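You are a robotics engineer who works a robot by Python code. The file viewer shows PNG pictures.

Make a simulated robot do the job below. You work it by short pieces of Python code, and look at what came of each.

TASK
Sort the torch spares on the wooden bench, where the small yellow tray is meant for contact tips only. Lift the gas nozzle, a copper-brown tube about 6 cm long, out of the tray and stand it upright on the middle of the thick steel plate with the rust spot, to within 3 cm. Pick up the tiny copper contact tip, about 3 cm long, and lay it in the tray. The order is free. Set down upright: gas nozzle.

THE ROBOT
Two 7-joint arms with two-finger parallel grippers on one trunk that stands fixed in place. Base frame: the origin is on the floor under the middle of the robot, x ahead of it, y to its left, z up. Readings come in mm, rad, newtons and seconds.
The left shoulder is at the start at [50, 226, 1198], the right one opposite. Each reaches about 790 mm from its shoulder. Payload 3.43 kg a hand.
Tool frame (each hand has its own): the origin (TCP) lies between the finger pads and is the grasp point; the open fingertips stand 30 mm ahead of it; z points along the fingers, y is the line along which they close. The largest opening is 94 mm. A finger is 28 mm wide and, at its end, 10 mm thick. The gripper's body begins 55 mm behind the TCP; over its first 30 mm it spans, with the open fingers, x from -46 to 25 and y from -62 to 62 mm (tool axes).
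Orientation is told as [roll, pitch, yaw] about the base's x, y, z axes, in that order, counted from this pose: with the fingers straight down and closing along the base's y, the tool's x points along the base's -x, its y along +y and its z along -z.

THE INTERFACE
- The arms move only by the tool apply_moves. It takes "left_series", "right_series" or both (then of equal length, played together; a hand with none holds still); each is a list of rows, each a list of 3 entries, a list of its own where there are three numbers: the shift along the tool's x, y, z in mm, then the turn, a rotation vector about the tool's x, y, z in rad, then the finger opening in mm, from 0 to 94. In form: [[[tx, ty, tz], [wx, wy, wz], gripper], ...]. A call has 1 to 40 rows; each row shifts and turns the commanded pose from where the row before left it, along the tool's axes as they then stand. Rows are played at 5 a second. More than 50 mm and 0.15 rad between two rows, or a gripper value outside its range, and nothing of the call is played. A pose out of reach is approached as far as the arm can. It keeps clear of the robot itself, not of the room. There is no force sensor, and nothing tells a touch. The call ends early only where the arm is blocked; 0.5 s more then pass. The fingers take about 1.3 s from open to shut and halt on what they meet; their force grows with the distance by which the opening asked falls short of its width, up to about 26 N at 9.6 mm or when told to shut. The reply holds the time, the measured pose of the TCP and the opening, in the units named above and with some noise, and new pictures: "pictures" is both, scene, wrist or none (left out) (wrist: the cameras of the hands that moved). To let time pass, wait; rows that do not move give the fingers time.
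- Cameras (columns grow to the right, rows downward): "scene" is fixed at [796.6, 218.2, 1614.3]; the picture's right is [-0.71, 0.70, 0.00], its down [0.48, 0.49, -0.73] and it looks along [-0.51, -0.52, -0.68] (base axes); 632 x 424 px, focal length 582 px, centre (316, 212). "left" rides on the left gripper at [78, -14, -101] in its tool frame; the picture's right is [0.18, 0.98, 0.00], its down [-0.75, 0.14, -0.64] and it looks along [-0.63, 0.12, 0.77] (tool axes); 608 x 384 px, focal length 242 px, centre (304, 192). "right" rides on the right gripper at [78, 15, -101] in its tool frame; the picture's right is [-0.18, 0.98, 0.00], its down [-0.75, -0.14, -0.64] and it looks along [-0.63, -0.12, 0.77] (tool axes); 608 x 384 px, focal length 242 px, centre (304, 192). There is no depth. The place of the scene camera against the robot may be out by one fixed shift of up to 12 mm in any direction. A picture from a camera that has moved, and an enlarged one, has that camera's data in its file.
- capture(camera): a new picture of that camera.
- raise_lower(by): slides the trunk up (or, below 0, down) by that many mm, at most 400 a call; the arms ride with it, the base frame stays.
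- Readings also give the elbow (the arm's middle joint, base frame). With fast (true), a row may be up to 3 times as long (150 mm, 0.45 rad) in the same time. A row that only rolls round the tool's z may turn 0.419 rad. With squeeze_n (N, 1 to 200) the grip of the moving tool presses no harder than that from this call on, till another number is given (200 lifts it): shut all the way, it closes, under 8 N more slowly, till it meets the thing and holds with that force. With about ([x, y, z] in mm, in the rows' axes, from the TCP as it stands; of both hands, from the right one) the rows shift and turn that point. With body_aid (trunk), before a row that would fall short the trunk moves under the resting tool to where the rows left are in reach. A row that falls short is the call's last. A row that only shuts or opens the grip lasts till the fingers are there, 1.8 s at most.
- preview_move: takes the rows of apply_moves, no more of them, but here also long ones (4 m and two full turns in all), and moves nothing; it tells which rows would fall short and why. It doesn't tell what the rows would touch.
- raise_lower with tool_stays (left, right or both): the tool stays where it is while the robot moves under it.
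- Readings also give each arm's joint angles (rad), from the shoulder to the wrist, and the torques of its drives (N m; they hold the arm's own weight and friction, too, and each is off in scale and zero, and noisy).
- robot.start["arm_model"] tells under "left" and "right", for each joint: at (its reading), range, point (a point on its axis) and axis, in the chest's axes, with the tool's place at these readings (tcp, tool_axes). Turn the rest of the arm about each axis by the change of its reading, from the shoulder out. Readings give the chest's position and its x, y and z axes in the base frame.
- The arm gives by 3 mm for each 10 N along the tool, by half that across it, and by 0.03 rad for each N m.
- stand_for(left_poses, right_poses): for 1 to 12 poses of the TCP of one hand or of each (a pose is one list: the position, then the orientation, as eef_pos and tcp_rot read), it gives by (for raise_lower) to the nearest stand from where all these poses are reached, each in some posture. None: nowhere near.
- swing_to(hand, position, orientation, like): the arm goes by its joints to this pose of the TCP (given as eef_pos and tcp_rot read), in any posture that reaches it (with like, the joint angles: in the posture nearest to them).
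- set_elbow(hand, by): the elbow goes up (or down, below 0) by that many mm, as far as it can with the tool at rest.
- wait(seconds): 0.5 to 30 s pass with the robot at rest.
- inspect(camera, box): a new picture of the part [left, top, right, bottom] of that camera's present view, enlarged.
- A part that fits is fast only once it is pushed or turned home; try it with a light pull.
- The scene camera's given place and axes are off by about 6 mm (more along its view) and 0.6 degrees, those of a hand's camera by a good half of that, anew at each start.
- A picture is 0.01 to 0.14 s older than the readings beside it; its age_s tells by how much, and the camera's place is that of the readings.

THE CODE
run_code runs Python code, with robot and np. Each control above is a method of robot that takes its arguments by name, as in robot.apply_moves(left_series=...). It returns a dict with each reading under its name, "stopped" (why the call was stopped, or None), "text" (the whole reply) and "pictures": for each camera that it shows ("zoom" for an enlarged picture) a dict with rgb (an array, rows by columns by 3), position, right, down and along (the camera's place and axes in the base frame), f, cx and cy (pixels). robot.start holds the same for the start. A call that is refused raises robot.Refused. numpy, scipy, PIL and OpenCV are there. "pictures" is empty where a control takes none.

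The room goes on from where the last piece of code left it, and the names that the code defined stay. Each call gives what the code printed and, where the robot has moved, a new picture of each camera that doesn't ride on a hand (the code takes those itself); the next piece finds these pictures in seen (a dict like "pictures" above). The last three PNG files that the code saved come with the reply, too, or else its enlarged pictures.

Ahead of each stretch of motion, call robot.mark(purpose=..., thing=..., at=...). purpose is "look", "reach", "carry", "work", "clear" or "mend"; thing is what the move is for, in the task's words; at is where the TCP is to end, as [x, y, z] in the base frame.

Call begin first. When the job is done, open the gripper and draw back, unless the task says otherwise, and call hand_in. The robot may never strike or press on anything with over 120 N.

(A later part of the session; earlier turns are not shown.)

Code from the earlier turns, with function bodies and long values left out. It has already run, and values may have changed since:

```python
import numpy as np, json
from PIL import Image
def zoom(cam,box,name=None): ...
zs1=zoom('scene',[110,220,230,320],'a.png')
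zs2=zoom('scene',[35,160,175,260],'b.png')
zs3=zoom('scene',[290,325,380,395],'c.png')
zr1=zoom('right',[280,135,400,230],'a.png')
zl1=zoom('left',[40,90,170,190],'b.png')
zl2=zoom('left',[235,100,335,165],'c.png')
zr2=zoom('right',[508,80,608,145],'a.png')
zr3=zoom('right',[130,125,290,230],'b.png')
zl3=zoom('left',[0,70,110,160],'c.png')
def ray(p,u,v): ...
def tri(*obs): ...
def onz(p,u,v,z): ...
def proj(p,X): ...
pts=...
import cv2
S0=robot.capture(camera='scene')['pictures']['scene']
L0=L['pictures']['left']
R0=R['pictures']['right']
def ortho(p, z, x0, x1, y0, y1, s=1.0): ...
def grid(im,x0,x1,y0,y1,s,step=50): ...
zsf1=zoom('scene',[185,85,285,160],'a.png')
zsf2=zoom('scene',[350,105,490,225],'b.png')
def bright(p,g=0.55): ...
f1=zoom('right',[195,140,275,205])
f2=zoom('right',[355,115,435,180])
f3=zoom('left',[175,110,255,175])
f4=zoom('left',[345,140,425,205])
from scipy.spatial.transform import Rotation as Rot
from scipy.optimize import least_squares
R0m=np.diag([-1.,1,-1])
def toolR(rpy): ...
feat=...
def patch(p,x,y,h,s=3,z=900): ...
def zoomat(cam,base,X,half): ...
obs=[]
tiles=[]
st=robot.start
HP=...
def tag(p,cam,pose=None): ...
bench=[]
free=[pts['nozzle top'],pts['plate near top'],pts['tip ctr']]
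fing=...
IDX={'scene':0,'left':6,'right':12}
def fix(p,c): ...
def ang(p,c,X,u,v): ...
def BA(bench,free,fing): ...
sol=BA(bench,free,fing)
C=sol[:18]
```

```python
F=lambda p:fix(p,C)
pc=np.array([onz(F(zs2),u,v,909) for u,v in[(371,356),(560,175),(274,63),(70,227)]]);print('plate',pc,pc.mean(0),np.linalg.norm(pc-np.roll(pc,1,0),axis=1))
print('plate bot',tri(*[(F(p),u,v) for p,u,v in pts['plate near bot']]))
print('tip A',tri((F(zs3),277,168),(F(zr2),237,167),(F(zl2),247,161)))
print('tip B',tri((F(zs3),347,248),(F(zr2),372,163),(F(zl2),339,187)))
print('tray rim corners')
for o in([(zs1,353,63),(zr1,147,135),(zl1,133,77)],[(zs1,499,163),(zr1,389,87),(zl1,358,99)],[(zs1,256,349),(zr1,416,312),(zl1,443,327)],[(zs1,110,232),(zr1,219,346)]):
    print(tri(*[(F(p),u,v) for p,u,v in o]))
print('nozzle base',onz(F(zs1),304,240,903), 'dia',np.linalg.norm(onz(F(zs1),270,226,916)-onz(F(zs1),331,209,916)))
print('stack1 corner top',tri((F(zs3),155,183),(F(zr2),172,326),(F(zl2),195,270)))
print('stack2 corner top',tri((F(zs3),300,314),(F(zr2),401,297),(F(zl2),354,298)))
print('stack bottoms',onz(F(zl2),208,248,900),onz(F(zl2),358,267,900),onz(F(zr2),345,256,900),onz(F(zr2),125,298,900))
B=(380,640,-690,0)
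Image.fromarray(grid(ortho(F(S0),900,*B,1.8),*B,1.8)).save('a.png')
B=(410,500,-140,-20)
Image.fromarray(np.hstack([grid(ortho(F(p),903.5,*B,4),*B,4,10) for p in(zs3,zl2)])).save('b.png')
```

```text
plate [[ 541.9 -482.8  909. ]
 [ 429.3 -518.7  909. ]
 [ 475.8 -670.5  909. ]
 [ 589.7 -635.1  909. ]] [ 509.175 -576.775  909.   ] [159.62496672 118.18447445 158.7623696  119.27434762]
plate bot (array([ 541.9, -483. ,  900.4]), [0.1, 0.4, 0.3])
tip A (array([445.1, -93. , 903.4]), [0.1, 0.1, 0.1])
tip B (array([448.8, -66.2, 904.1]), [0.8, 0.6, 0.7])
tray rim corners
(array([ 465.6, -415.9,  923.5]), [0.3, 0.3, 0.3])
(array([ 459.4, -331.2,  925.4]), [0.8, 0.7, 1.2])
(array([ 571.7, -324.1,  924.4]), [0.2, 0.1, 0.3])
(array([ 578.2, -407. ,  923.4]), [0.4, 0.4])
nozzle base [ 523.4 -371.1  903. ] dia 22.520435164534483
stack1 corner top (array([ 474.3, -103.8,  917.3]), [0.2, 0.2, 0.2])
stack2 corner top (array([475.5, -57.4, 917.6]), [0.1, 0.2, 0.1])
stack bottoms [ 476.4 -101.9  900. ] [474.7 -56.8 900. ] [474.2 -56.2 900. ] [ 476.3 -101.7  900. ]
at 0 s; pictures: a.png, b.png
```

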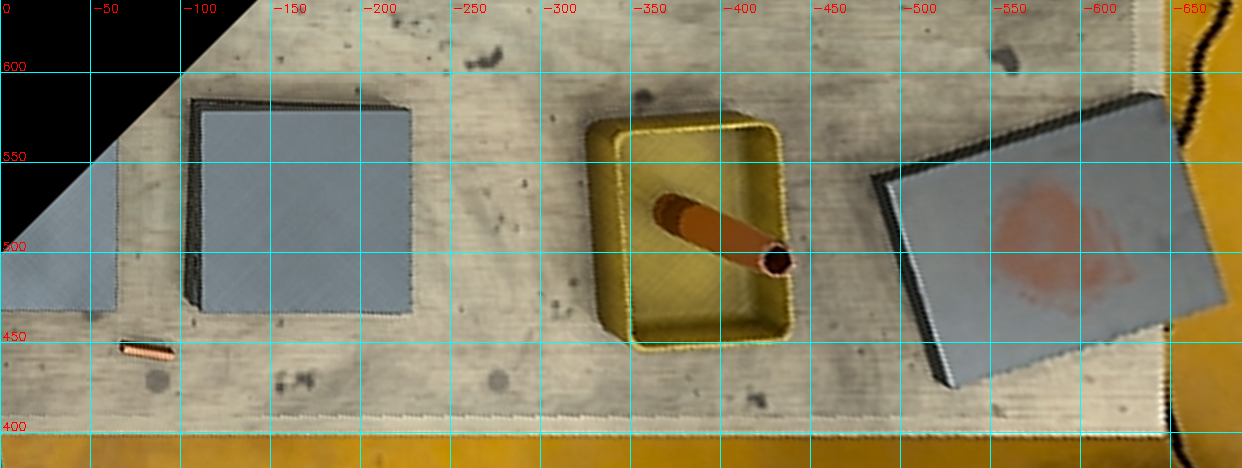

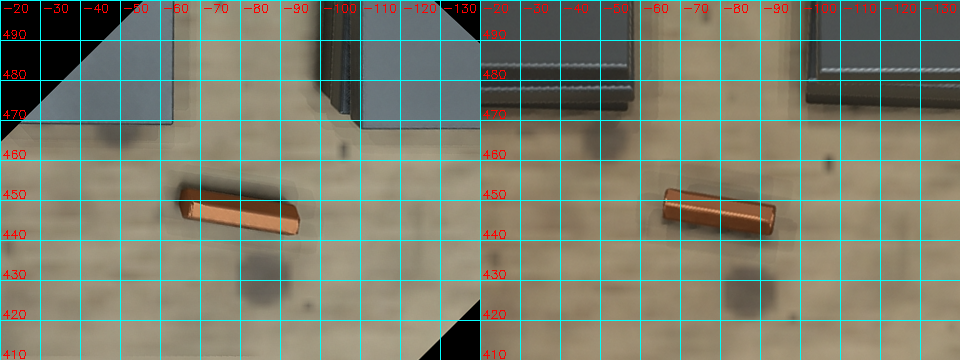

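```python
from scipy.interpolate import CubicSpline, PchipInterpolator
def Ryaw(deg): return toolR([0,0,np.radians(deg)])
cmd={'p':np.array(st['right_eef_pos'],float),'R':toolR(st['right_tcp_rot']),'g':94.}
def rows_from(poses,start=None):
    s=start or cmd; p,Rm=s['p'].copy(),s['R'].copy(); rows=[]
    for q,Q,g in poses:
        rows.append([[float(a) for a in Rm.T@(q-p)],[float(a) for a in Rot.from_matrix(Rm.T@Q).as_rotvec()],float(g)]); p,Rm=np.array(q,float),Q
    return rows
job=[((523,-370,1020),-25,46),((523,-370,950),-25,46),((523,-370,1000),-25,22),((509,-577,1000),-45,22),((509,-577,956),-45,22),((509,-577,1030),-45,46),
     ((447,-80,1000),-97.8,30),((447,-80,931),-97.8,30),((447,-80,990),-97.8,7),((519,-370,990),-86,7),((519,-370,935),-86,7),((519,-370,1030),-86,30)]
for n in (2,5,8,12):
    r=robot.preview_move(right_series=rows_from([(np.array(p,float),Ryaw(y),g) for p,y,g in job[:n]]))
    print(n,r['text'])
```

```text
2 every row is in reach
5 right hand would fall short: row 4, 5 (row 4: joint 1 at its end (1 is at the shoulder); short by 7.0 mm and 0.017 rad; another posture of the arm reaches the last pose; with body_aid the robot looks for a place from which the rows are in reach)
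8 right hand would fall short: row 4, 5, 6, 7, 8 (row 4: joint 1 at its end (1 is at the shoulder); short by 7.0 mm and 0.017 rad; another posture of the arm reaches the last pose; with body_aid the robot looks for a place from which the rows are in reach)
12 right hand would fall short: row 4, 5, 6, 7, 8, 9, 10 (row 4: joint 1 at its end (1 is at the shoulder); short by 7.0 mm and 0.017 rad; another posture of the arm reaches the last pose; with body_aid the robot looks for a place from which the rows are in reach)
at 0 s; pictures: scene
```

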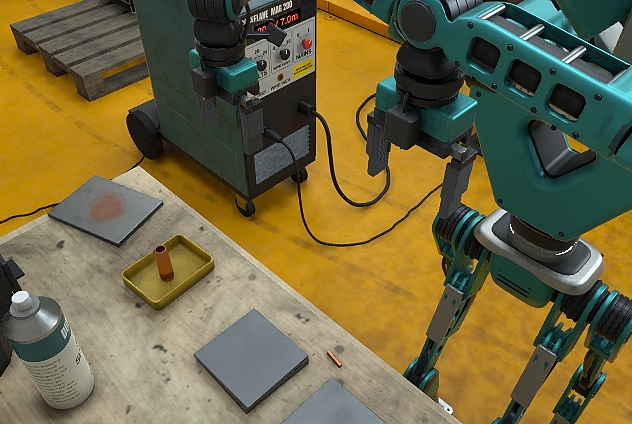

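```python
print({k:v for k,v in r.items() if k!='pictures'})
def Ryt(yaw,tilt): return toolR([0,-np.radians(tilt),np.radians(yaw)])
print(Ryt(0,20)[:,2])
def prev(job):
    return robot.preview_move(right_series=rows_from([(np.array(p,float),Ryt(y,t),g) for p,y,t,g in job]))['text']
for t in(10,15,20,25,30):
  for y0,y1 in((-20,-38),):
    job=[((523,-370,1020),y0,t,46),((523,-370,950),y0,t,46),((523,-370,1000),y0,t,22),((509,-577,1000),y1,t,22),((509,-577,956),y1,t,22),((509,-577,1030),y1,t,46),
     ((447,-80,1000),-97.8,0,30),((447,-80,931),-97.8,0,30),((447,-80,990),-97.8,0,7),((519,-370,990),-86,0,7),((519,-370,935),-86,0,7),((519,-370,1030),-86,0,30)]
    print(t,y0,y1,prev(job))
```

```text
{'stopped': None, 'text': 'right hand would fall short: row 4, 5, 6, 7, 8, 9, 10 (row 4: joint 1 at its end (1 is at the shoulder); short by 7.0 mm and 0.017 rad; another posture of the arm reaches the last pose; with body_aid the robot looks for a place from which the rows are in reach)', 'right hand would fall short': 'row 4, 5, 6, 7, 8, 9, 10 (row 4: joint 1 at its end (1 is at the shoulder); short by 7.0 mm and 0.017 rad; another posture of the arm reaches the last pose; with body_aid the robot looks for a place from which the rows are in reach)'}
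[ 0.34202014  0.         -0.93969262]
10 -20 -38 right hand would fall short: row 7, 8, 9, 10 (row 7: joint 1, 2 at its end (1 is at the shoulder); short by 75.0 mm and 0.157 rad; another posture of the arm reaches the last pose; with body_aid the robot looks for a place from which the rows are in reach)
15 -20 -38 right hand would fall short: row 7, 8, 9, 10 (row 7: joint 1, 2 at its end (1 is at the shoulder); short by 77.0 mm and 0.175 rad; another posture of the arm reaches the last pose; with body_aid the robot looks for a place from which the rows are in reach)
20 -20 -38 right hand would fall short: row 7, 8, 9, 10 (row 7: joint 1, 2 at its end (1 is at the shoulder); short by 78.0 mm and 0.175 rad; another posture of the arm reaches the last pose; with body_aid the robot looks for a place from which the rows are in reach)
25 -20 -38 right hand would fall short: row 7, 8, 9, 10 (row 7: joint 1, 2 at its end (1 is at the shoulder); short by 81.0 mm and 0.175 rad; another posture of the arm reaches the last pose; with body_aid the robot looks for a place from which the rows are in reach)
30 -20 -38 right hand would fall short: row 7, 8, 9, 10 (row 7: joint 1, 2 at its end (1 is at the shoulder); short by 81.0 mm and 0.175 rad; another posture of the arm reaches the last pose; with body_aid the robot looks for a place from which the rows are in reach)
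at 0 s; pictures: scene
```

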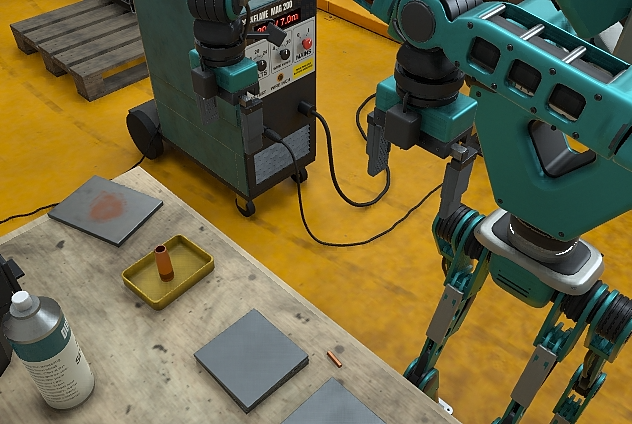

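```python
AM=st['arm_model']; CH=np.array(st['chest position'])
def FK(q,hand='right',ch=None):
    m=AM[hand]; ch=CH if ch is None else ch
    Rm=np.eye(3);t=np.zeros(3);P=[]
    for i in range(7):
        a=np.array(m['axis'][i]);a/=np.linalg.norm(a);p=np.array(m['point'][i])
        P.append(Rm@p+t+ch)
        Q=Rot.from_rotvec(a*(q[i]-m['at'][i])).as_matrix()
        t=Rm@(p-Q@p)+t; Rm=Rm@Q
    return Rm@np.array(m['tcp'])+t+ch, Rm@np.array(m['tool_axes']).T, np.array(P)
rng=np.array(AM['right']['range'])
def IK(p,Rm,q0,ez=None,ch=None):
    def res(q):
        t,Q,P=FK(q,ch=ch)
        r=list(t-p)+list(300*Rot.from_matrix(Q@Rm.T).as_rotvec())
        if ez is not None: r.append(0.3*(P[3][2]-ez))
        return np.r_[r,0.3*(q-q0)]
    s=least_squares(res,np.clip(q0,rng[:,0]+1e-3,rng[:,1]-1e-3),bounds=(rng[:,0],rng[:,1]))
    t,Q,P=FK(s.x,ch=ch);return s.x,np.linalg.norm(t-p),P[3]
q0=np.array(st['right_joint angles'])
print('start manifold');q=q0.copy()
for ez in range(1290,1000,-25):
    q,e,el=IK(cmd['p'],cmd['R'],q,ez);print(ez,q.round(2),round(e,1),el.round())
for nm,p,y,t in(('hover',(523,-370,1020),-25,0),('plate',(509,-577,956),-45,0),('tip',(447,-80,931),-97.8,0)):
    print(nm)
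    for ez in(1300,1250,1200,1150,1100):
        q,e,el=IK(np.array(p,float),Ryt(y,t),np.array([1.3,0.8,-1.2,1.2,-1.3,1.5,-2.0]),ez);print(ez,q.round(2),round(e,1),el.round())
```

```text
start manifold
1290 [-0.18  1.88  0.33  1.98 -1.24  1.58 -2.65] 0.0 [  85. -513. 1290.]
1265 [-0.32  1.79  0.53  1.98 -1.29  1.67 -2.62] 0.0 [  90. -519. 1265.]
1240 [-0.64  1.73  0.91  1.98 -1.35  1.76 -2.6 ] 0.0 [  97. -523. 1240.]
1215 [-1.15  1.7   1.47  1.98 -1.39  1.83 -2.58] 0.1 [ 103. -524. 1219.]
1190 [-1.15  1.69  1.47  1.98 -1.4   1.83 -2.59] 1.1 [ 102. -524. 1218.]
1165 [-1.15  1.69  1.47  1.99 -1.4   1.83 -2.59] 2.0 [ 100. -525. 1218.]
1140 [-1.15  1.68  1.47  1.99 -1.4   1.83 -2.59] 2.9 [  99. -525. 1217.]
1115 [-1.15  1.68  1.47  1.99 -1.4   1.83 -2.59] 3.8 [  98. -525. 1217.]
1090 [-1.15  1.67  1.47  2.   -1.4   1.83 -2.59] 4.8 [  97. -525. 1216.]
1065 [-1.15  1.67  1.47  2.   -1.4   1.83 -2.59] 5.7 [  96. -525. 1216.]
1040 [-1.15  1.67  1.47  2.   -1.4   1.83 -2.59] 6.7 [  95. -526. 1215.]
1015 [-1.15  1.66  1.47  2.01 -1.4   1.82 -2.59] 7.6 [  93. -526. 1215.]
hover
1300 [ 2.12  0.78 -2.47  1.33 -1.06  1.23 -2.42] 0.0 [ 249. -431. 1300.]
1250 [ 1.88  0.91 -2.03  1.33 -1.34  1.42 -2.35] 0.0 [ 243. -454. 1250.]
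1200 [ 1.58  0.95 -1.55  1.33 -1.57  1.61 -2.33] 0.0 [ 243. -460. 1200.]
1150 [ 1.29  0.9  -1.07  1.33 -1.81  1.79 -2.35] 0.0 [ 246. -452. 1150.]
1100 [ 1.06  0.76 -0.63  1.33 -2.1   1.99 -2.43] 0.0 [ 256. -427. 1100.]
plate
1300 [ 1.84  0.88 -2.57  0.72 -0.84  1.22 -2.74] 6.0 [ 248. -453. 1234.]
1250 [ 1.81  0.86 -2.57  0.66 -0.8   1.24 -2.77] 2.3 [ 254. -449. 1229.]
1200 [ 1.63  0.93 -2.03  0.63 -1.21  1.36 -2.71] 0.0 [ 245. -459. 1200.]
1150 [ 1.28  0.93 -1.08  0.63 -1.88  1.58 -2.71] 0.0 [ 239. -458. 1150.]
1100 [ 1.07  0.68  0.04  0.63 -2.86  1.79 -2.92] 0.1 [ 266. -416. 1101.]
tip
1300 [ 1.97  0.24 -2.37  1.67 -1.15  0.89 -0.31] 0.0 [ 330. -283. 1300.]
1250 [ 1.79  0.37 -2.11  1.67 -1.4   1.1  -0.23] 0.0 [ 334. -320. 1250.]
1200 [ 1.6   0.45 -1.85  1.67 -1.57  1.3  -0.21] 0.0 [ 332. -339. 1200.]
1150 [ 1.4   0.48 -1.6   1.67 -1.73  1.48 -0.23] 0.0 [ 325. -347. 1150.]
1100 [ 1.2   0.46 -1.34  1.67 -1.89  1.66 -0.27] 0.0 [ 313. -342. 1100.]
at 0 s; pictures: none, as the robot has not moved
```

```python
hov=np.array([523.3,-370.5,1035.])
for ez in(1250,1200,1170):
    q1,e,el=IK(hov,Ryt(-30,0),np.array([1.58,0.95,-1.55,1.33,-1.57,1.61,-2.33]),ez)
    print(ez,q1.round(2),e.round(1),el.round())
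    for s in np.linspace(0,1,9):
        t,Q,P=FK(q0+s*(q1-q0)); print('  ',round(s,2),t.round(),Q[:,2].round(2),P[3].round())
print(robot.stand_for(right_poses=[[523,-370,950,0,0,-0.52],[509,-577,956,0,0,-0.87],[509,-577,1020,0,0,-0.87],[447,-80,931,0,0,-1.707],[519,-370,935,0,0,-1.5]])['text'])
```

```text
1250 [ 1.88  0.92 -1.97  1.32 -1.35  1.47 -2.26] 0.0 [ 242. -455. 1250.]
   0.0 [ 354. -391. 1109.] [ 0.  0. -1.] [  85. -512. 1293.]
   0.12 [ 353. -425. 1088.] [ 0.03  0.12 -0.99] [  64. -523. 1258.]
   0.25 [ 360. -438. 1057.] [ 0.04  0.23 -0.97] [  62. -528. 1220.]
   0.38 [ 377. -430. 1025.] [ 0.04  0.33 -0.94] [  77. -528. 1186.]
   0.5 [ 402. -409.  999.] [ 0.01  0.39 -0.92] [ 108. -522. 1164.]
   0.62 [ 432. -382.  985.] [-0.02  0.39 -0.92] [ 147. -511. 1159.]
   0.75 [ 462. -361.  984.] [-0.05  0.32 -0.95] [ 187. -496. 1172.]
   0.88 [ 493. -355.  999.] [-0.05  0.19 -0.98] [ 221. -477. 1204.]
   1.0 [ 523. -370. 1035.] [ 0. -0. -1.] [ 242. -455. 1250.]
1200 [ 1.58  0.94 -1.49  1.32 -1.59  1.66 -2.24] 0.0 [ 244. -460. 1200.]
   0.0 [ 354. -391. 1109.] [ 0.  0. -1.] [  85. -512. 1293.]
   0.12 [ 356. -429. 1095.] [ 0.03  0.08 -1.  ] [  66. -523. 1260.]
   0.25 [ 362. -450. 1070.] [ 0.05  0.16 -0.99] [  63. -528. 1224.]
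   0.38 [ 376. -453. 1043.] [ 0.06  0.23 -0.97] [  74. -528. 1190.]
   0.5 [ 398. -443. 1018.] [ 0.04  0.28 -0.96] [  99. -524. 1164.]
   0.62 [ 427. -422. 1002.] [ 0.01  0.29 -0.96] [ 134. -514. 1150.]
   0.75 [ 459. -399.  998.] [-0.01  0.24 -0.97] [ 173. -500. 1152.]
   0.88 [ 492. -380. 1008.] [-0.02  0.15 -0.99] [ 211. -481. 1168.]
   1.0 [ 523. -371. 1035.] [ 0.  0. -1.] [ 244. -460. 1200.]
1170 [ 1.4   0.92 -1.2   1.32 -1.73  1.77 -2.25] 0.0 [ 247. -456. 1170.]
   0.0 [ 354. -391. 1109.] [ 0.  0. -1.] [  85. -512. 1293.]
   0.12 [ 357. -430. 1098.] [ 0.04  0.06 -1.  ] [  68. -523. 1259.]
   0.25 [ 363. -455. 1076.] [ 0.06  0.12 -0.99] [  64. -528. 1223.]
   0.38 [ 376. -463. 1051.] [ 0.07  0.18 -0.98] [  75. -528. 1188.]
   0.5 [ 397. -457. 1027.] [ 0.05  0.22 -0.97] [  98. -523. 1159.]
   0.62 [ 425. -440. 1010.] [ 0.03  0.23 -0.97] [ 131. -513. 1142.]
   0.75 [ 457. -416. 1004.] [ 0.    0.2  -0.98] [ 170. -498. 1137.]
   0.88 [ 491. -391. 1012.] [-0.01  0.13 -0.99] [ 210. -479. 1146.]
   1.0 [ 523. -370. 1035.] [ 0.  0. -1.] [ 247. -456. 1170.]
by: None
at 0 s; pictures: scene
```

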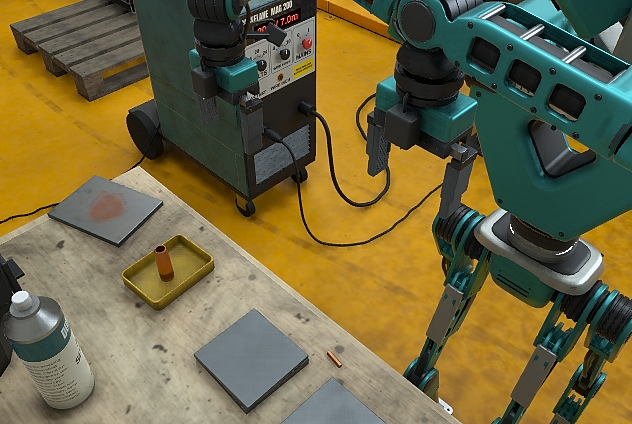

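```python
for p in [[523,-370,950,0,0,-0.52],[509,-577,956,0,0,-0.87],[509,-577,1020,0,0,-0.87],[509,-577,956,0,-0.3,-0.7],[447,-80,931,0,0,-1.707],[447,-80,990,0,0,-1.707],[447,-80,931,0,0,1.435],[447,-130,931,0,0,-1.707],[519,-370,935,0,0,-1.5]]:
    print(p,robot.stand_for(right_poses=[p])['text'])
```

```text
[523, -370, 950, 0, 0, -0.52] by: 0.0
[509, -577, 956, 0, 0, -0.87] by: None
[509, -577, 1020, 0, 0, -0.87] by: None
[509, -577, 956, 0, -0.3, -0.7] by: 0.0
[447, -80, 931, 0, 0, -1.707] by: 0.0
[447, -80, 990, 0, 0, -1.707] by: 0.0
[447, -80, 931, 0, 0, 1.435] by: 0.0
[447, -130, 931, 0, 0, -1.707] by: 0.0
[519, -370, 935, 0, 0, -1.5] by: 0.0
at 0 s; pictures: scene
```

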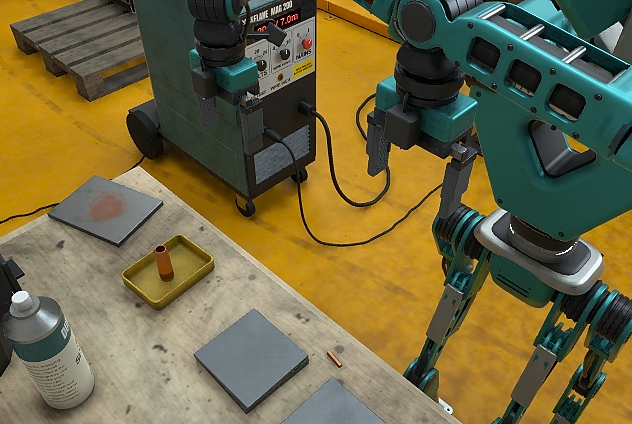

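```python
NOZ=np.array([523.3,-370.5]); YG=-28; TG=20
rad=lambda y:np.array([np.cos(np.radians(y)),np.sin(np.radians(y)),0])
grasp=np.r_[NOZ,950]-5*rad(YG)
hov=grasp-110*Ryt(YG,TG)[:,2]
print(grasp,hov)
for ez in(1200,1170):
    q1,e,el=IK(hov,Ryt(YG,TG),np.array([1.58,0.95,-1.55,1.33,-1.57,1.61,-2.33]),ez)
    print(ez,q1.round(2),e.round(1),el.round())
    for s in np.linspace(0,1,9):
        t,Q,P=FK(q0+s*(q1-q0)); low=min((t+Q@[a*14,b*57,30])[2] for a in(-1,1) for b in(-1,1)); print('  ',round(s,2),t.round(),Q[:,2].round(2),P[3].round(),round(low))
for nm,p,y,t in(('grasp',grasp,YG,TG),('plate',(505,-574,956),-42,TG),('plateup',(505,-574,1020),-42,TG)):
    for ez in(1220,1170,1120):
        q,e,el=IK(np.array(p,float),Ryt(y,t),q1,ez);print(nm,ez,q.round(2),round(e,1),el.round())
print(robot.stand_for(right_poses=[[*grasp,0,-np.radians(TG),np.radians(YG)],[505,-574,956,0,-np.radians(TG),-0.73],[505,-574,1020,0,-np.radians(TG),-0.73],[447,-80,931,0,0,-1.707],[519,-370,935,0,0,-1.5]])['text'])
```

```text
[ 518.88526204 -368.15264219  950.        ] [ 485.66681719 -350.49008176 1053.36618829]
1200 [ 1.58  1.15 -1.46  1.85 -1.86  1.55 -1.96] 0.0 [ 192. -494. 1200.]
   0.0 [ 354. -391. 1109.] [ 0.  0. -1.] [  85. -512. 1293.] 1079
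   0.12 [ 352. -420. 1095.] [ 0.05  0.02 -1.  ] [  66. -521. 1268.] 1063
   0.25 [ 355. -435. 1077.] [ 0.08  0.04 -1.  ] [  59. -527. 1238.] 1042
   0.38 [ 366. -436. 1056.] [ 0.11  0.07 -0.99] [  64. -529. 1210.] 1020
   0.5 [ 383. -426. 1039.] [ 0.13  0.07 -0.99] [  80. -528. 1187.] 1001
   0.62 [ 406. -408. 1029.] [ 0.16  0.06 -0.99] [ 104. -524. 1173.] 991
   0.75 [ 433. -386. 1027.] [ 0.19  0.02 -0.98] [ 134. -516. 1170.] 990
   0.88 [ 460. -366. 1035.] [ 0.24 -0.06 -0.97] [ 165. -506. 1179.] 999
   1.0 [ 486. -350. 1053.] [ 0.3  -0.16 -0.94] [ 192. -494. 1200.] 1020
1170 [ 1.33  1.12 -1.16  1.85 -1.94  1.65 -2.  ] 0.0 [ 196. -491. 1170.]
   0.0 [ 354. -391. 1109.] [ 0.  0. -1.] [  85. -512. 1293.] 1079
   0.12 [ 353. -420. 1097.] [ 0.04  0.01 -1.  ] [  68. -521. 1267.] 1065
   0.25 [ 356. -436. 1080.] [ 0.08  0.02 -1.  ] [  61. -527. 1237.] 1046
   0.38 [ 366. -440. 1061.] [ 0.11  0.03 -0.99] [  66. -529. 1208.] 1026
   0.5 [ 382. -434. 1045.] [ 0.13  0.03 -0.99] [  80. -528. 1183.] 1009
   0.62 [ 404. -418. 1034.] [ 0.16  0.02 -0.99] [ 103. -523. 1165.] 997
   0.75 [ 430. -398. 1031.] [ 0.19 -0.02 -0.98] [ 132. -515. 1156.] 995
   0.88 [ 458. -374. 1037.] [ 0.24 -0.08 -0.97] [ 164. -504. 1157.] 1002
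   1.0 [ 486. -350. 1053.] [ 0.3  -0.16 -0.94] [ 196. -491. 1170.] 1020
grasp 1220 [ 1.76  1.03 -2.05  1.66 -1.85  1.11 -1.93] 0.0 [ 219. -477. 1220.]
grasp 1170 [ 1.4   1.08 -1.56  1.66 -1.98  1.28 -1.99] 0.0 [ 209. -483. 1170.]
grasp 1120 [ 1.05  1.03 -1.09  1.66 -2.13  1.44 -2.08] 0.0 [ 202. -477. 1120.]
plate 1220 [ 1.84  1.19 -2.19  1.22 -1.6   1.   -2.33] 0.0 [ 176. -501. 1220.]
plate 1170 [ 1.32  1.23 -1.42  1.22 -1.86  1.2  -2.37] 0.0 [ 165. -505. 1170.]
plate 1120 [ 0.87  1.15 -0.74  1.22 -2.11  1.37 -2.45] 0.0 [ 164. -496. 1120.]
plateup 1220 [ 1.83  1.24 -1.93  1.24 -1.7   1.23 -2.37] 0.0 [ 164. -506. 1220.]
plateup 1170 [ 1.27  1.23 -1.14  1.24 -1.94  1.41 -2.42] 0.0 [ 164. -506. 1170.]
plateup 1120 [ 0.9   1.1  -0.52  1.24 -2.21  1.59 -2.52] 0.0 [ 175. -491. 1120.]
by: 0.0
at 0 s; pictures: scene
```

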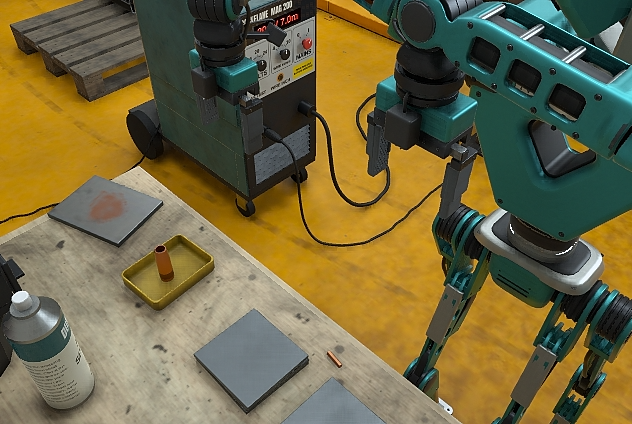

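```python
hov=grasp-95*Ryt(YG,TG)[:,2]
q1,e,el=IK(hov,Ryt(YG,TG),np.array([1.45,1.12,-1.3,1.85,-1.9,1.6,-2.0]),1185)
robot.mark(purpose='reach',thing='gas nozzle',at=[float(a) for a in grasp])
r=robot.swing_to(hand='right',position=[float(a) for a in hov],orientation=[0,float(-np.radians(TG)),float(np.radians(YG))],like=[float(a) for a in q1])
print(r['text']); print(hov,q1.round(2))
cmd.update(p=hov.copy(),R=Ryt(YG,TG),g=94.)
def pose(r): return (np.array(r['right_eef_pos']),toolR(r['right_tcp_rot']))
def cap(r,name=None):
    p=tag(robot.capture(camera='right')['pictures']['right'],'right',pose(r))
    if name: Image.fromarray(p['rgb']).resize((1216,768),Image.LANCZOS).save(name)
    return p
R1=cap(r,'a.png'); r1=r
```

```text
clock: 3.5
left_eef_pos: [340.9, -64.3, 1189.6]
left_tcp_rot: [-0.001, 0.001, 0.0]
left_opening: 94.0
left_joint angles: [2.004, 0.066, -1.44, 1.587, -1.131, 1.712, -1.562]
left_joint torques: [10.65, 3.11, 5.2, -1.07, 0.06, 0.08, -0.05]
left_elbow: [327.0, 223.4, 1329.6]
right_eef_pos: [490.1, -353.3, 1039.5]
right_tcp_rot: [-0.004, -0.349, -0.487]
right_opening: 94.1
right_joint angles: [1.4, 1.133, -1.299, 1.836, -1.934, 1.566, -1.984]
right_joint torques: [10.84, 0.93, 7.2, -0.01, -0.17, -0.17, -0.11]
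right_elbow: [195.8, -492.7, 1179.5]
trunk travel left (down, up): [-225.0, 42.0]
chest position: [1.1, -0.6, 1200.3]
chest axes: [[1.0, 0.0, 0.0], [0.0, 1.0, 0.0001], [0.0, -0.0001, 1.0]]
[ 490.19660512 -352.89861272 1039.27079897] [ 1.46  1.14 -1.36  1.83 -1.91  1.55 -1.98]
at 4 s; pictures: scene, a.png
```

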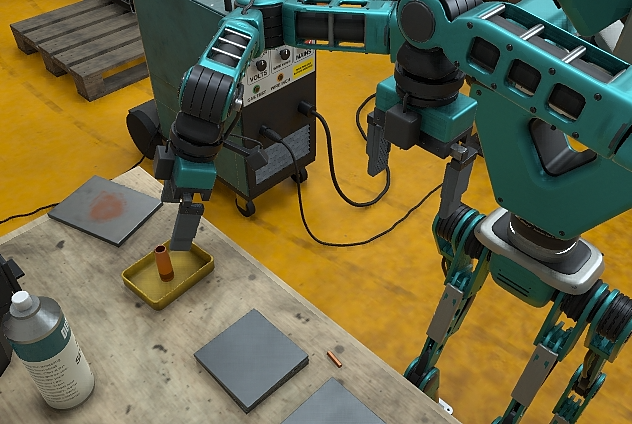

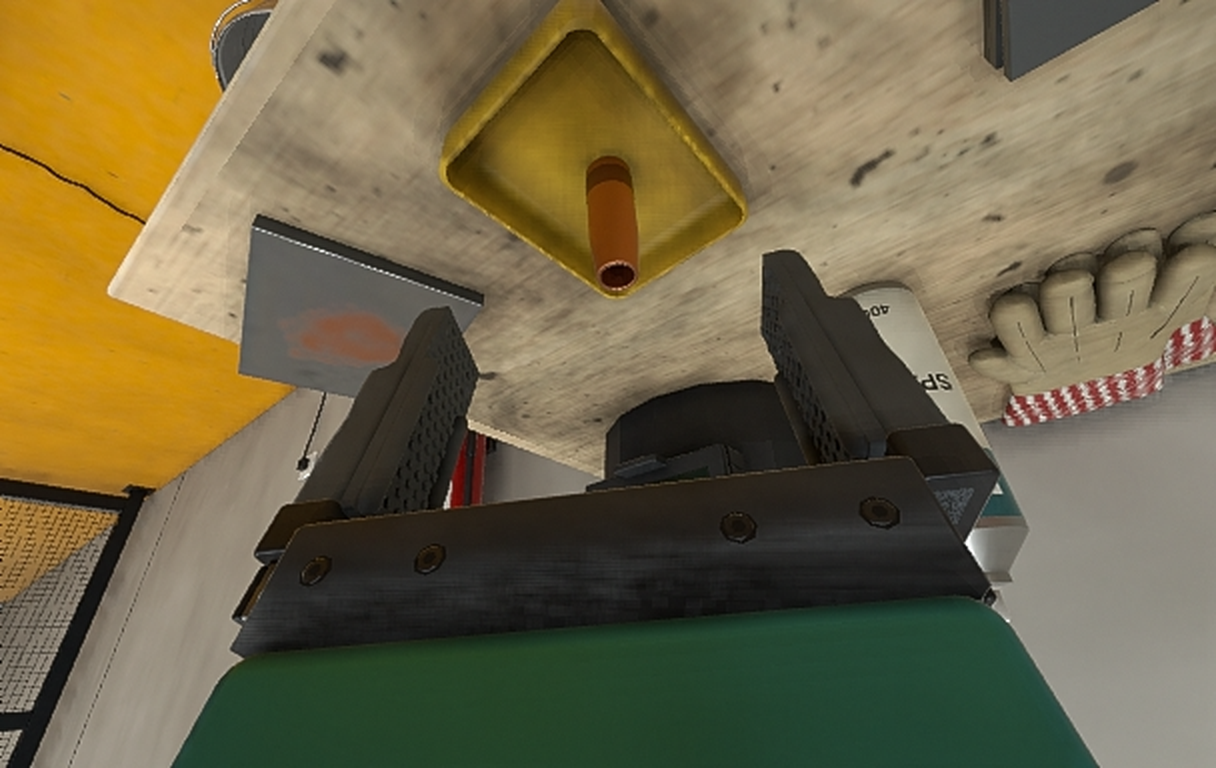

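```python
def zm(box,r,marks=(),name=None,cam='right'):
    p=robot.inspect(camera=cam,box=box)['pictures']['zoom']; tag(p,cam,pose(r) if cam=='right' else None)
    im=p['rgb'].copy()
    for X in marks:
        u,v=proj(F(p),X); cv2.drawMarker(im,(int(round(u-.5)),int(round(v-.5))),(0,255,0),cv2.MARKER_CROSS,7,1)
    if name: Image.fromarray(im).save(name)
    return p
circ=lambda c,z,rr,n=8:[[c[0]+rr*np.cos(a),c[1]+rr*np.sin(a),z] for a in np.arange(n)*2*np.pi/n]
z1=zm([240,70,370,155],r,circ(NOZ,967.4,8.3)+circ(NOZ,903,11)+[[*NOZ,967.4]],'a.png')
z2=zm([105,100,255,200],r,list(pc)+[pc.mean(0),[541.9,-483,900.4]],'b.png')
job=[(grasp,YG,TG,42),(grasp+[0,0,45],YG,TG,22),((505,-574,995),-42,TG,22),((505,-574,956),-42,TG,22),((490,-560,1030),-42,TG,46),
     ((447,-80,990),-97.8,0,30),((447,-80,931),-97.8,0,30),((447,-80,990),-97.8,0,7),((519,-370,990),-86,0,7),((519,-370,935),-86,0,7),((519,-370,1030),-86,0,30)]
print(prev(job))
```

```text
every row is in reach
at 4 s; pictures: scene, a.png, b.png
```

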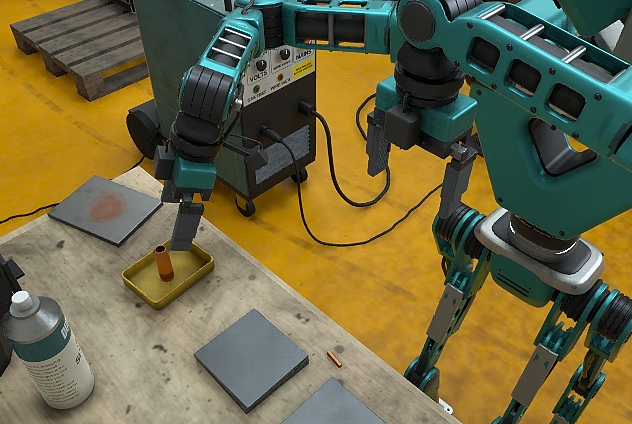

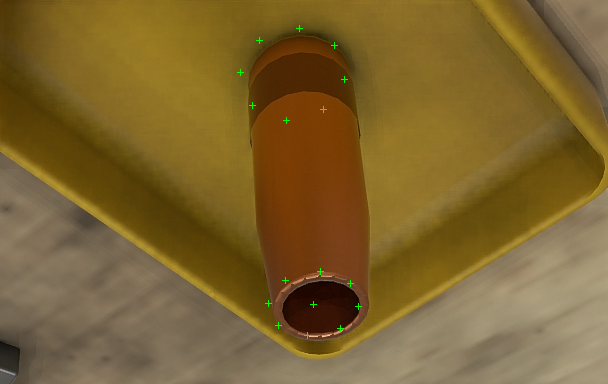

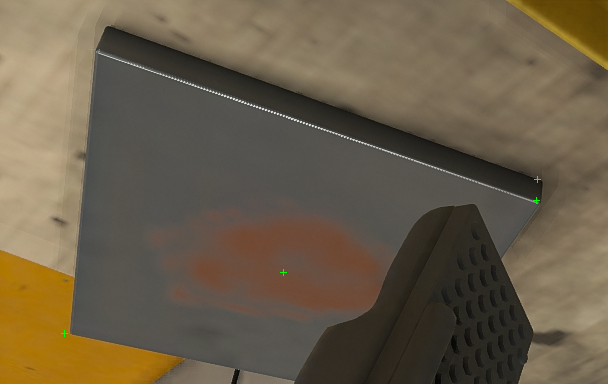

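```python
def ease(n):
    t=np.arange(1,n+1)/n; return 0.5*(1-np.cos(np.pi*t))
def play(poses,**kw):
    rows=rows_from(poses)
    print('rows',len(rows),'max step',max(np.linalg.norm(a[0]) for a in rows).round(1),max(np.linalg.norm(a[1]) for a in rows).round(3))
    r=robot.apply_moves(right_series=rows,**kw)
    cmd.update(p=np.array(poses[-1][0],float),R=poses[-1][1],g=poses[-1][2])
    print('stopped',r['stopped'],'t',r['clock'],'pos',r['right_eef_pos'],'cmd',cmd['p'].round(1),'rot',r['right_tcp_rot'],'open',r['right_opening'],'\n elbow',r['right_elbow'],'q',r['right_joint angles'],'tq',r['right_joint torques'],'left',r['left_eef_pos'])
    return r
grasp=grasp+0.7*Ryt(YG,TG)[:,1]
p0=cmd['p'].copy(); n=6
gs=[78,62,48,42,42,42]
poses=[(p0+(grasp-p0)*s,Ryt(YG,TG),g) for s,g in zip(ease(n),gs)]
robot.mark(purpose='reach',thing='gas nozzle',at=[float(a) for a in grasp])
poses+=[(grasp,Ryt(YG,TG),0)]
r=play(poses,squeeze_n=18); r2=r
R2=cap(r,'a.png')
zs=zm([110,200,230,320],r,name='b.png',cam='scene')
```

```text
rows 7 max step 23.8 0.0
stopped None t 6.0 pos [518.5, -367.5, 950.8] cmd [ 519.2 -367.5  950. ] rot [-0.001, -0.345, -0.488] open 22.2 
 elbow [204.8, -485.3, 1150.4] q [1.246, 1.068, -1.363, 1.662, -2.042, 1.346, -2.026] tq [11.08, 2.02, 7.04, 0.79, -0.26, -0.25, -0.04] left [341.0, -64.2, 1189.8]
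at 6 s; pictures: scene, a.png, b.png
```

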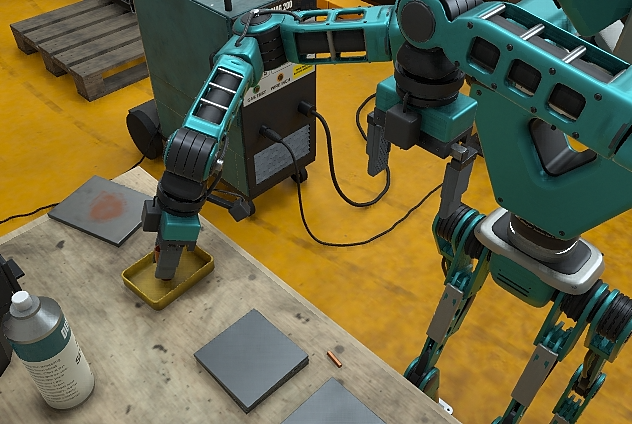

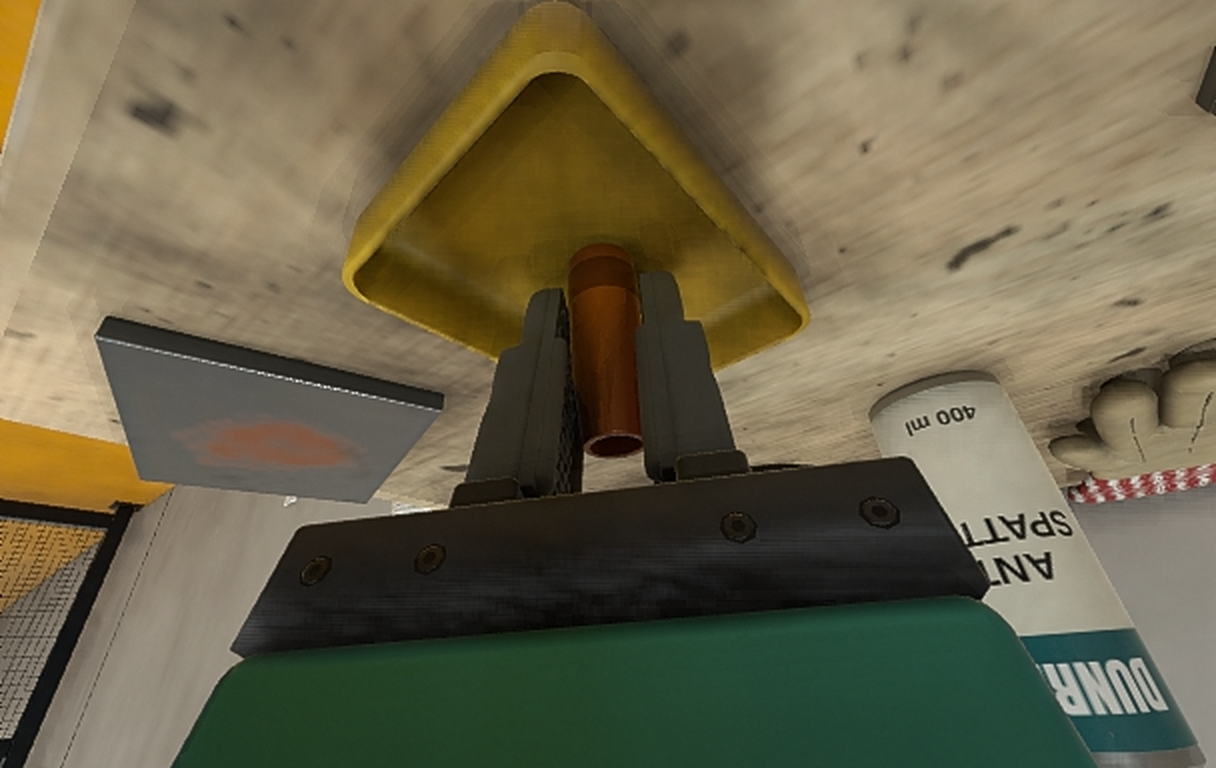

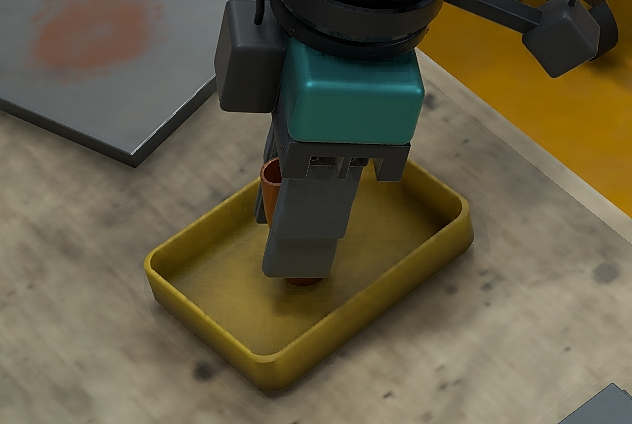

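```python
z3=zm([255,110,355,240],r,circ(NOZ,967.4,8.3)+circ(NOZ,903,10.5,16),'a.png')
z4=zm([35,145,235,265],r,list(pc)+[[*c[:2],900] for c in pc],'b.png')
z5=zm([140,235,190,290],r,circ(NOZ,967.4,8.3)+circ(NOZ,903,10.5,16),'c.png',cam='scene')
```

```text
at 6 s; pictures: a.png, b.png, c.png
```

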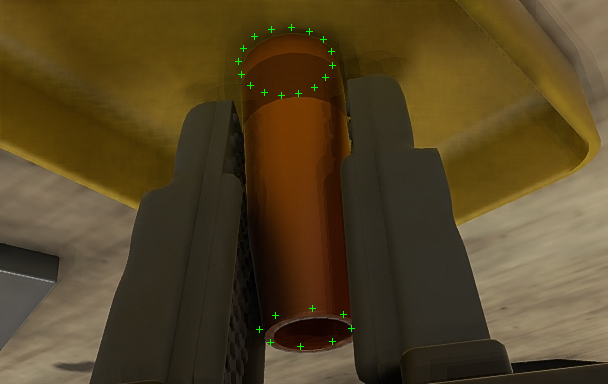

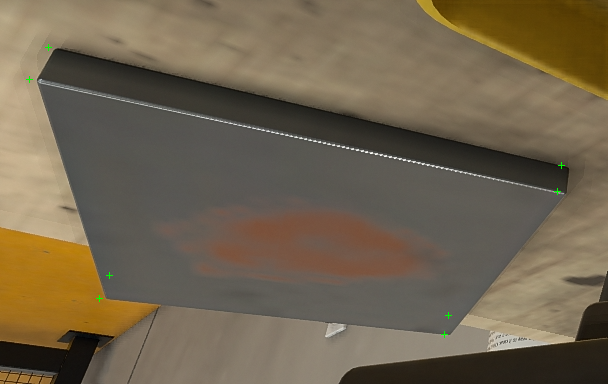

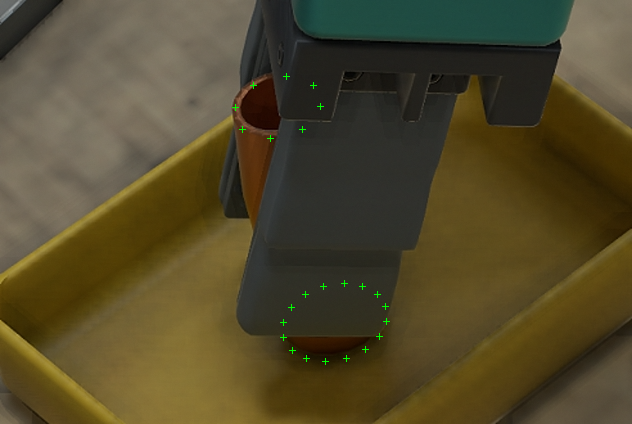

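```python
free2=[pts['nozzle top']+[(z1,322,306)],
       pts['plate near top']+[(z2,539,202),(z4,566,193)],
       pts['tip ctr'],
       [(zs2,560,175),(zr3,361,103),(z2,98,51),(z4,40,81)],
       [(zs2,274,63),(zr3,84,245),(z2,71,334),(z4,105,299)],
       [(zs2,70,227),(z4,451,334)]]
bench2=list(bench)+[pts['plate near bot']+[(z2,542,181),(z4,568,168)],[(zs2,565,189),(zr3,369,90),(z2,108,27),(z4,57,48)]]
sol=BA(bench2,free2,fing); C=sol[:18]
NZ=sol[22+2*len(bench2):][:3]
tl=[]
for p,c in((zs1,(304,245)),(zr1,(290,200)),(zl1,(335,200)),(z1,(303,70))):
    k=5;h=45 if p is not z1 else 65
    im=cv2.resize(bright(p,0.7)[c[1]-h:c[1]+h,c[0]-h:c[0]+h],(400,400),interpolation=cv2.INTER_CUBIC);k=200/h
    for z,col in((903,(0,255,0)),(905,(0,255,255))):
        for X in circ(NZ,z,11,24):
            u,v=proj(F(p),X); cv2.circle(im,(int((u-c[0]+h)*k),int((v-c[1]+h)*k)),1,col,-1)
    tl.append(im)
Image.fromarray(np.vstack([np.hstack(tl[:2]),np.hstack(tl[2:])])).save('a.png')
```

```text
cams [[-8.7768 -0.0997 -1.0364  0.0049 -0.0016 -0.0111]
 [-1.9196  2.3338  5.092  -0.0006  0.0048  0.0066]
 [ 4.2976  1.4654  0.2079 -0.0009 -0.0077 -0.0021]]
zb,w,l,h [900.66  13.65  28.65  47.59] [1.2  0.17 1.24 0.27]
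free [[ 524.7 -370.1  968.2]
 [ 543.7 -483.5  909.7]
 [ 447.8  -79.1  904.2]
 [ 430.6 -520.   909. ]
 [ 477.3 -670.   910.4]
 [ 591.9 -634.9  910.1]] [[0.6 0.6 1.2]
 [0.6 0.8 1.2]
 [0.9 0.5 1.3]
 [0.5 0.8 1.3]
 [0.6 1.1 1.2]
 [0.6 1.3 1.2]]
rms 0.58 max 2.04 fing [-0.3 -0.2  0.5  0.   0.4 -0.   0.5 -1.7  0.2  0.1 -0.1  0.3 -0.6  0.  -0.4 -0.1  1.1  0.   1.3 -0.4  0.3 -0.  -0.4  0.2]
at 6 s; pictures: a.png
```

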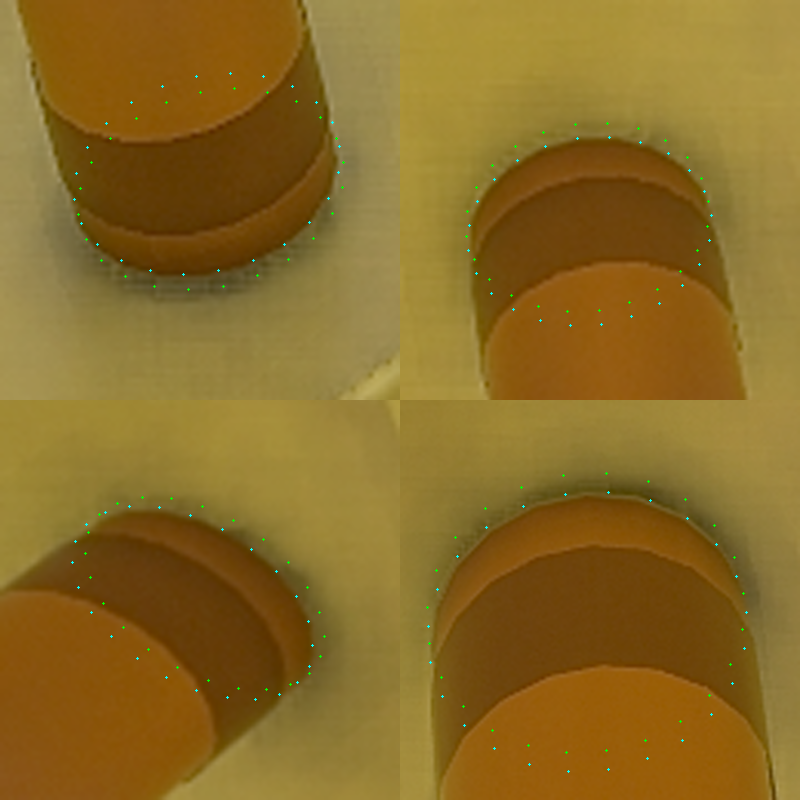

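```python
from scipy.spatial.transform import Slerp
def rounded(W,rads):
    W=[np.array(w,float) for w in W]; out=[W[0]]
    for i in range(1,len(W)-1):
        a,b,c=W[i-1],W[i],W[i+1]; ra,rb=rads[i-1]
        A=b+(a-b)/np.linalg.norm(a-b)*ra; Bq=b+(c-b)/np.linalg.norm(c-b)*rb
        for t in np.linspace(0,1,30): out.append((1-t)**2*A+2*t*(1-t)*b+t*t*Bq)
    out.append(W[-1]); out=np.array(out)
    s=np.r_[0,np.cumsum(np.linalg.norm(np.diff(out,axis=0),axis=1))]
    return out,s
def timing(Ltot,vmax=190,acc=300,dec=200):
    ss=np.linspace(0,Ltot,2001); v=np.minimum(vmax,np.minimum(np.sqrt(2*acc*ss),np.sqrt(2*dec*(Ltot-ss))))
    t=np.r_[0,np.cumsum(np.diff(ss)/((v[1:]+v[:-1])/2))]; n=int(np.ceil(t[-1]/0.2))
    return np.interp(np.arange(1,n+1)/n*t[-1],t,ss)
def path(W,rads,R1,rot=(0,1),g=None,**kw):
    P,s=rounded([cmd['p']]+list(W),rads); S=timing(s[-1],**kw); poses=[]
    e0=Rot.from_matrix(cmd['R']@R0m).as_euler('xyz'); e1=Rot.from_matrix(R1@R0m).as_euler('xyz')
    for k,a in enumerate(S):
        p=np.array([np.interp(a,s,P[:,j]) for j in range(3)]); f=np.clip((a/s[-1]-rot[0])/(rot[1]-rot[0]),0,1); f=0.5*f+0.5*(3*f*f-2*f**3)
        poses.append((p,toolR(e0+f*(e1-e0)),cmd['g'] if g is None else g(a,s[-1])))
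    return poses
PC=np.array([510.9,-577.1]); YP=-42
place=np.r_[PC,954.0]-6.2*rad(YP)
poses=path([[*cmd['p'][:2],1000],[*place[:2],995],place],[(28,45),(45,28)],Ryt(YP,TG),rot=(0.1,0.85),dec=130)
for p,Q,g in poses: print(p.round(1),np.degrees(Rot.from_matrix(Q@R0m).as_euler('xyz')).round(1),g)
print(robot.preview_move(right_series=rows_from(poses))['text'])
robot.mark(purpose='carry',thing='gas nozzle',at=[float(a) for a in place])
r=play(poses); r3=r
R3=cap(r,'a.png')
zs=zm([55,150,165,255],r,circ(PC,909.8,11),name='b.png',cam='scene')
z6=zm([255,110,355,240],r,circ(PC,909.8,11,16),'c.png')
```

```text
[ 519.2 -367.5  955.4] [  0. -20. -28.] 0
[ 519.2 -367.5  971.7] [  0. -20. -28.] 0
[ 518.4 -380.5  993.7] [  0. -20. -29.] 0
[ 516.2 -415.3  998.8] [  0.  -20.  -31.3] 0
[ 513.9 -451.3  998. ] [  0.  -20.  -34.3] 0
[ 511.7 -486.2  997.1] [  0.  -20.  -37.3] 0
[ 509.8 -516.7  996.4] [ -0.  -20.  -39.6] 0
[ 508.2 -542.5  994.9] [  0.  -20.  -41.2] 0
[ 507.  -562.2  987.9] [  0. -20. -42.] 0
[ 506.4 -571.9  975. ] [  0. -20. -42.] 0
[ 506.3 -573.   963.4] [  0. -20. -42.] 0
[ 506.3 -573.   956.4] [  0. -20. -42.] 0
[ 506.3 -573.   954. ] [  0. -20. -42.] 0
every row is in reach
rows 13 max step 36.1 0.052
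stopped None t 8.8 pos [506.9, -574.2, 956.4] cmd [ 506.3 -573.   954. ] rot [0.0, -0.354, -0.734] open 22.0 
 elbow [169.3, -506.2, 1162.4] q [1.215, 1.223, -1.288, 1.216, -1.908, 1.216, -2.374] tq [7.39, 2.79, 5.22, 0.73, 0.07, -0.3, -0.04] left [339.2, -63.5, 1189.4]
at 9 s; pictures: scene, a.png, b.png, c.png
```

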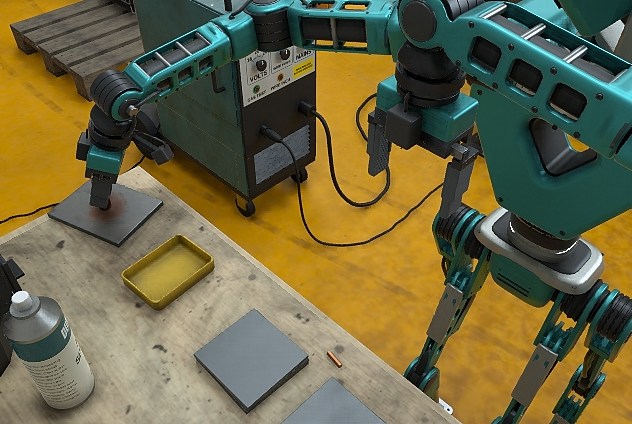

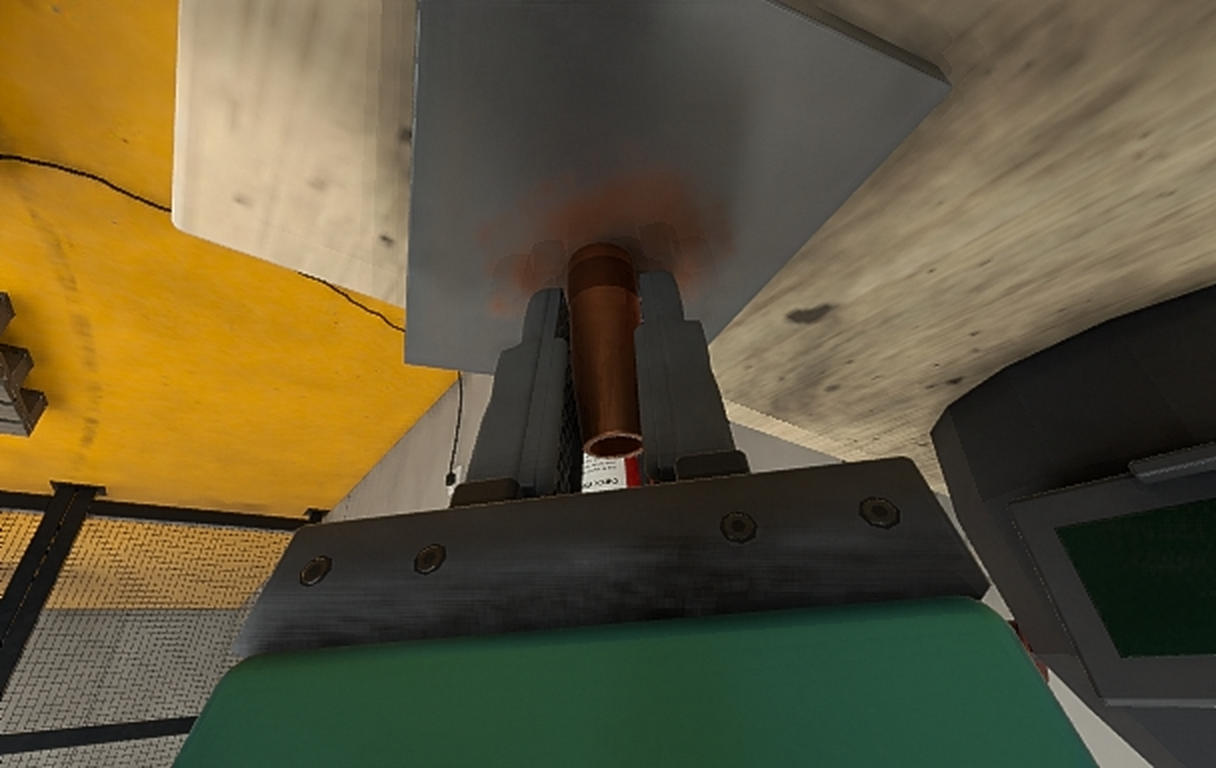

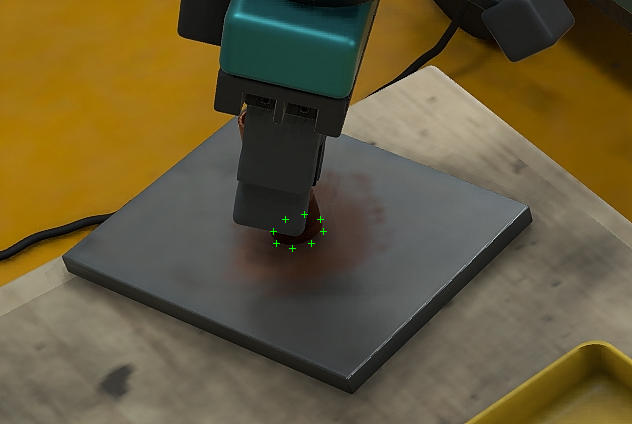

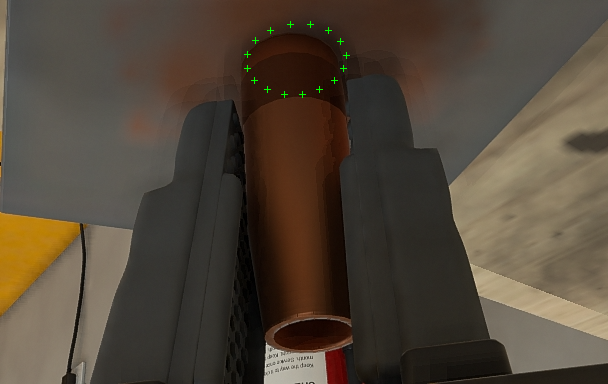

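```python
Rp=Ryt(YP,TG)
p0=place+[0.3,-0.6,1.6]
back=p0-82*Rp[:,2]
poses=[(p0,Rp,26),(p0,Rp,40),(p0,Rp,46)]+[(p0+(back-p0)*s,Rp,46) for s in ease(5)]
robot.mark(purpose='clear',thing='gas nozzle',at=[float(a) for a in back])
r=play(poses); r4=r
R4=cap(r,'a.png')
zs=zm([55,150,165,255],r,circ(PC,909.8,11)+circ(PC,972.8,8.3),name='b.png',cam='scene')
```

```text
rows 8 max step 25.3 0.0
stopped None t 11.0 pos [485.2, -556.1, 1033.6] cmd [ 485.8 -554.8 1032.7] rot [0.002, -0.346, -0.73] open 45.8 
 elbow [146.2, -515.6, 1185.3] q [1.328, 1.312, -1.22, 1.401, -1.901, 1.433, -2.33] tq [9.98, 2.23, 7.01, 0.8, -0.16, -0.24, -0.08] left [340.3, -62.6, 1190.5]
at 11 s; pictures: scene, a.png, b.png
```

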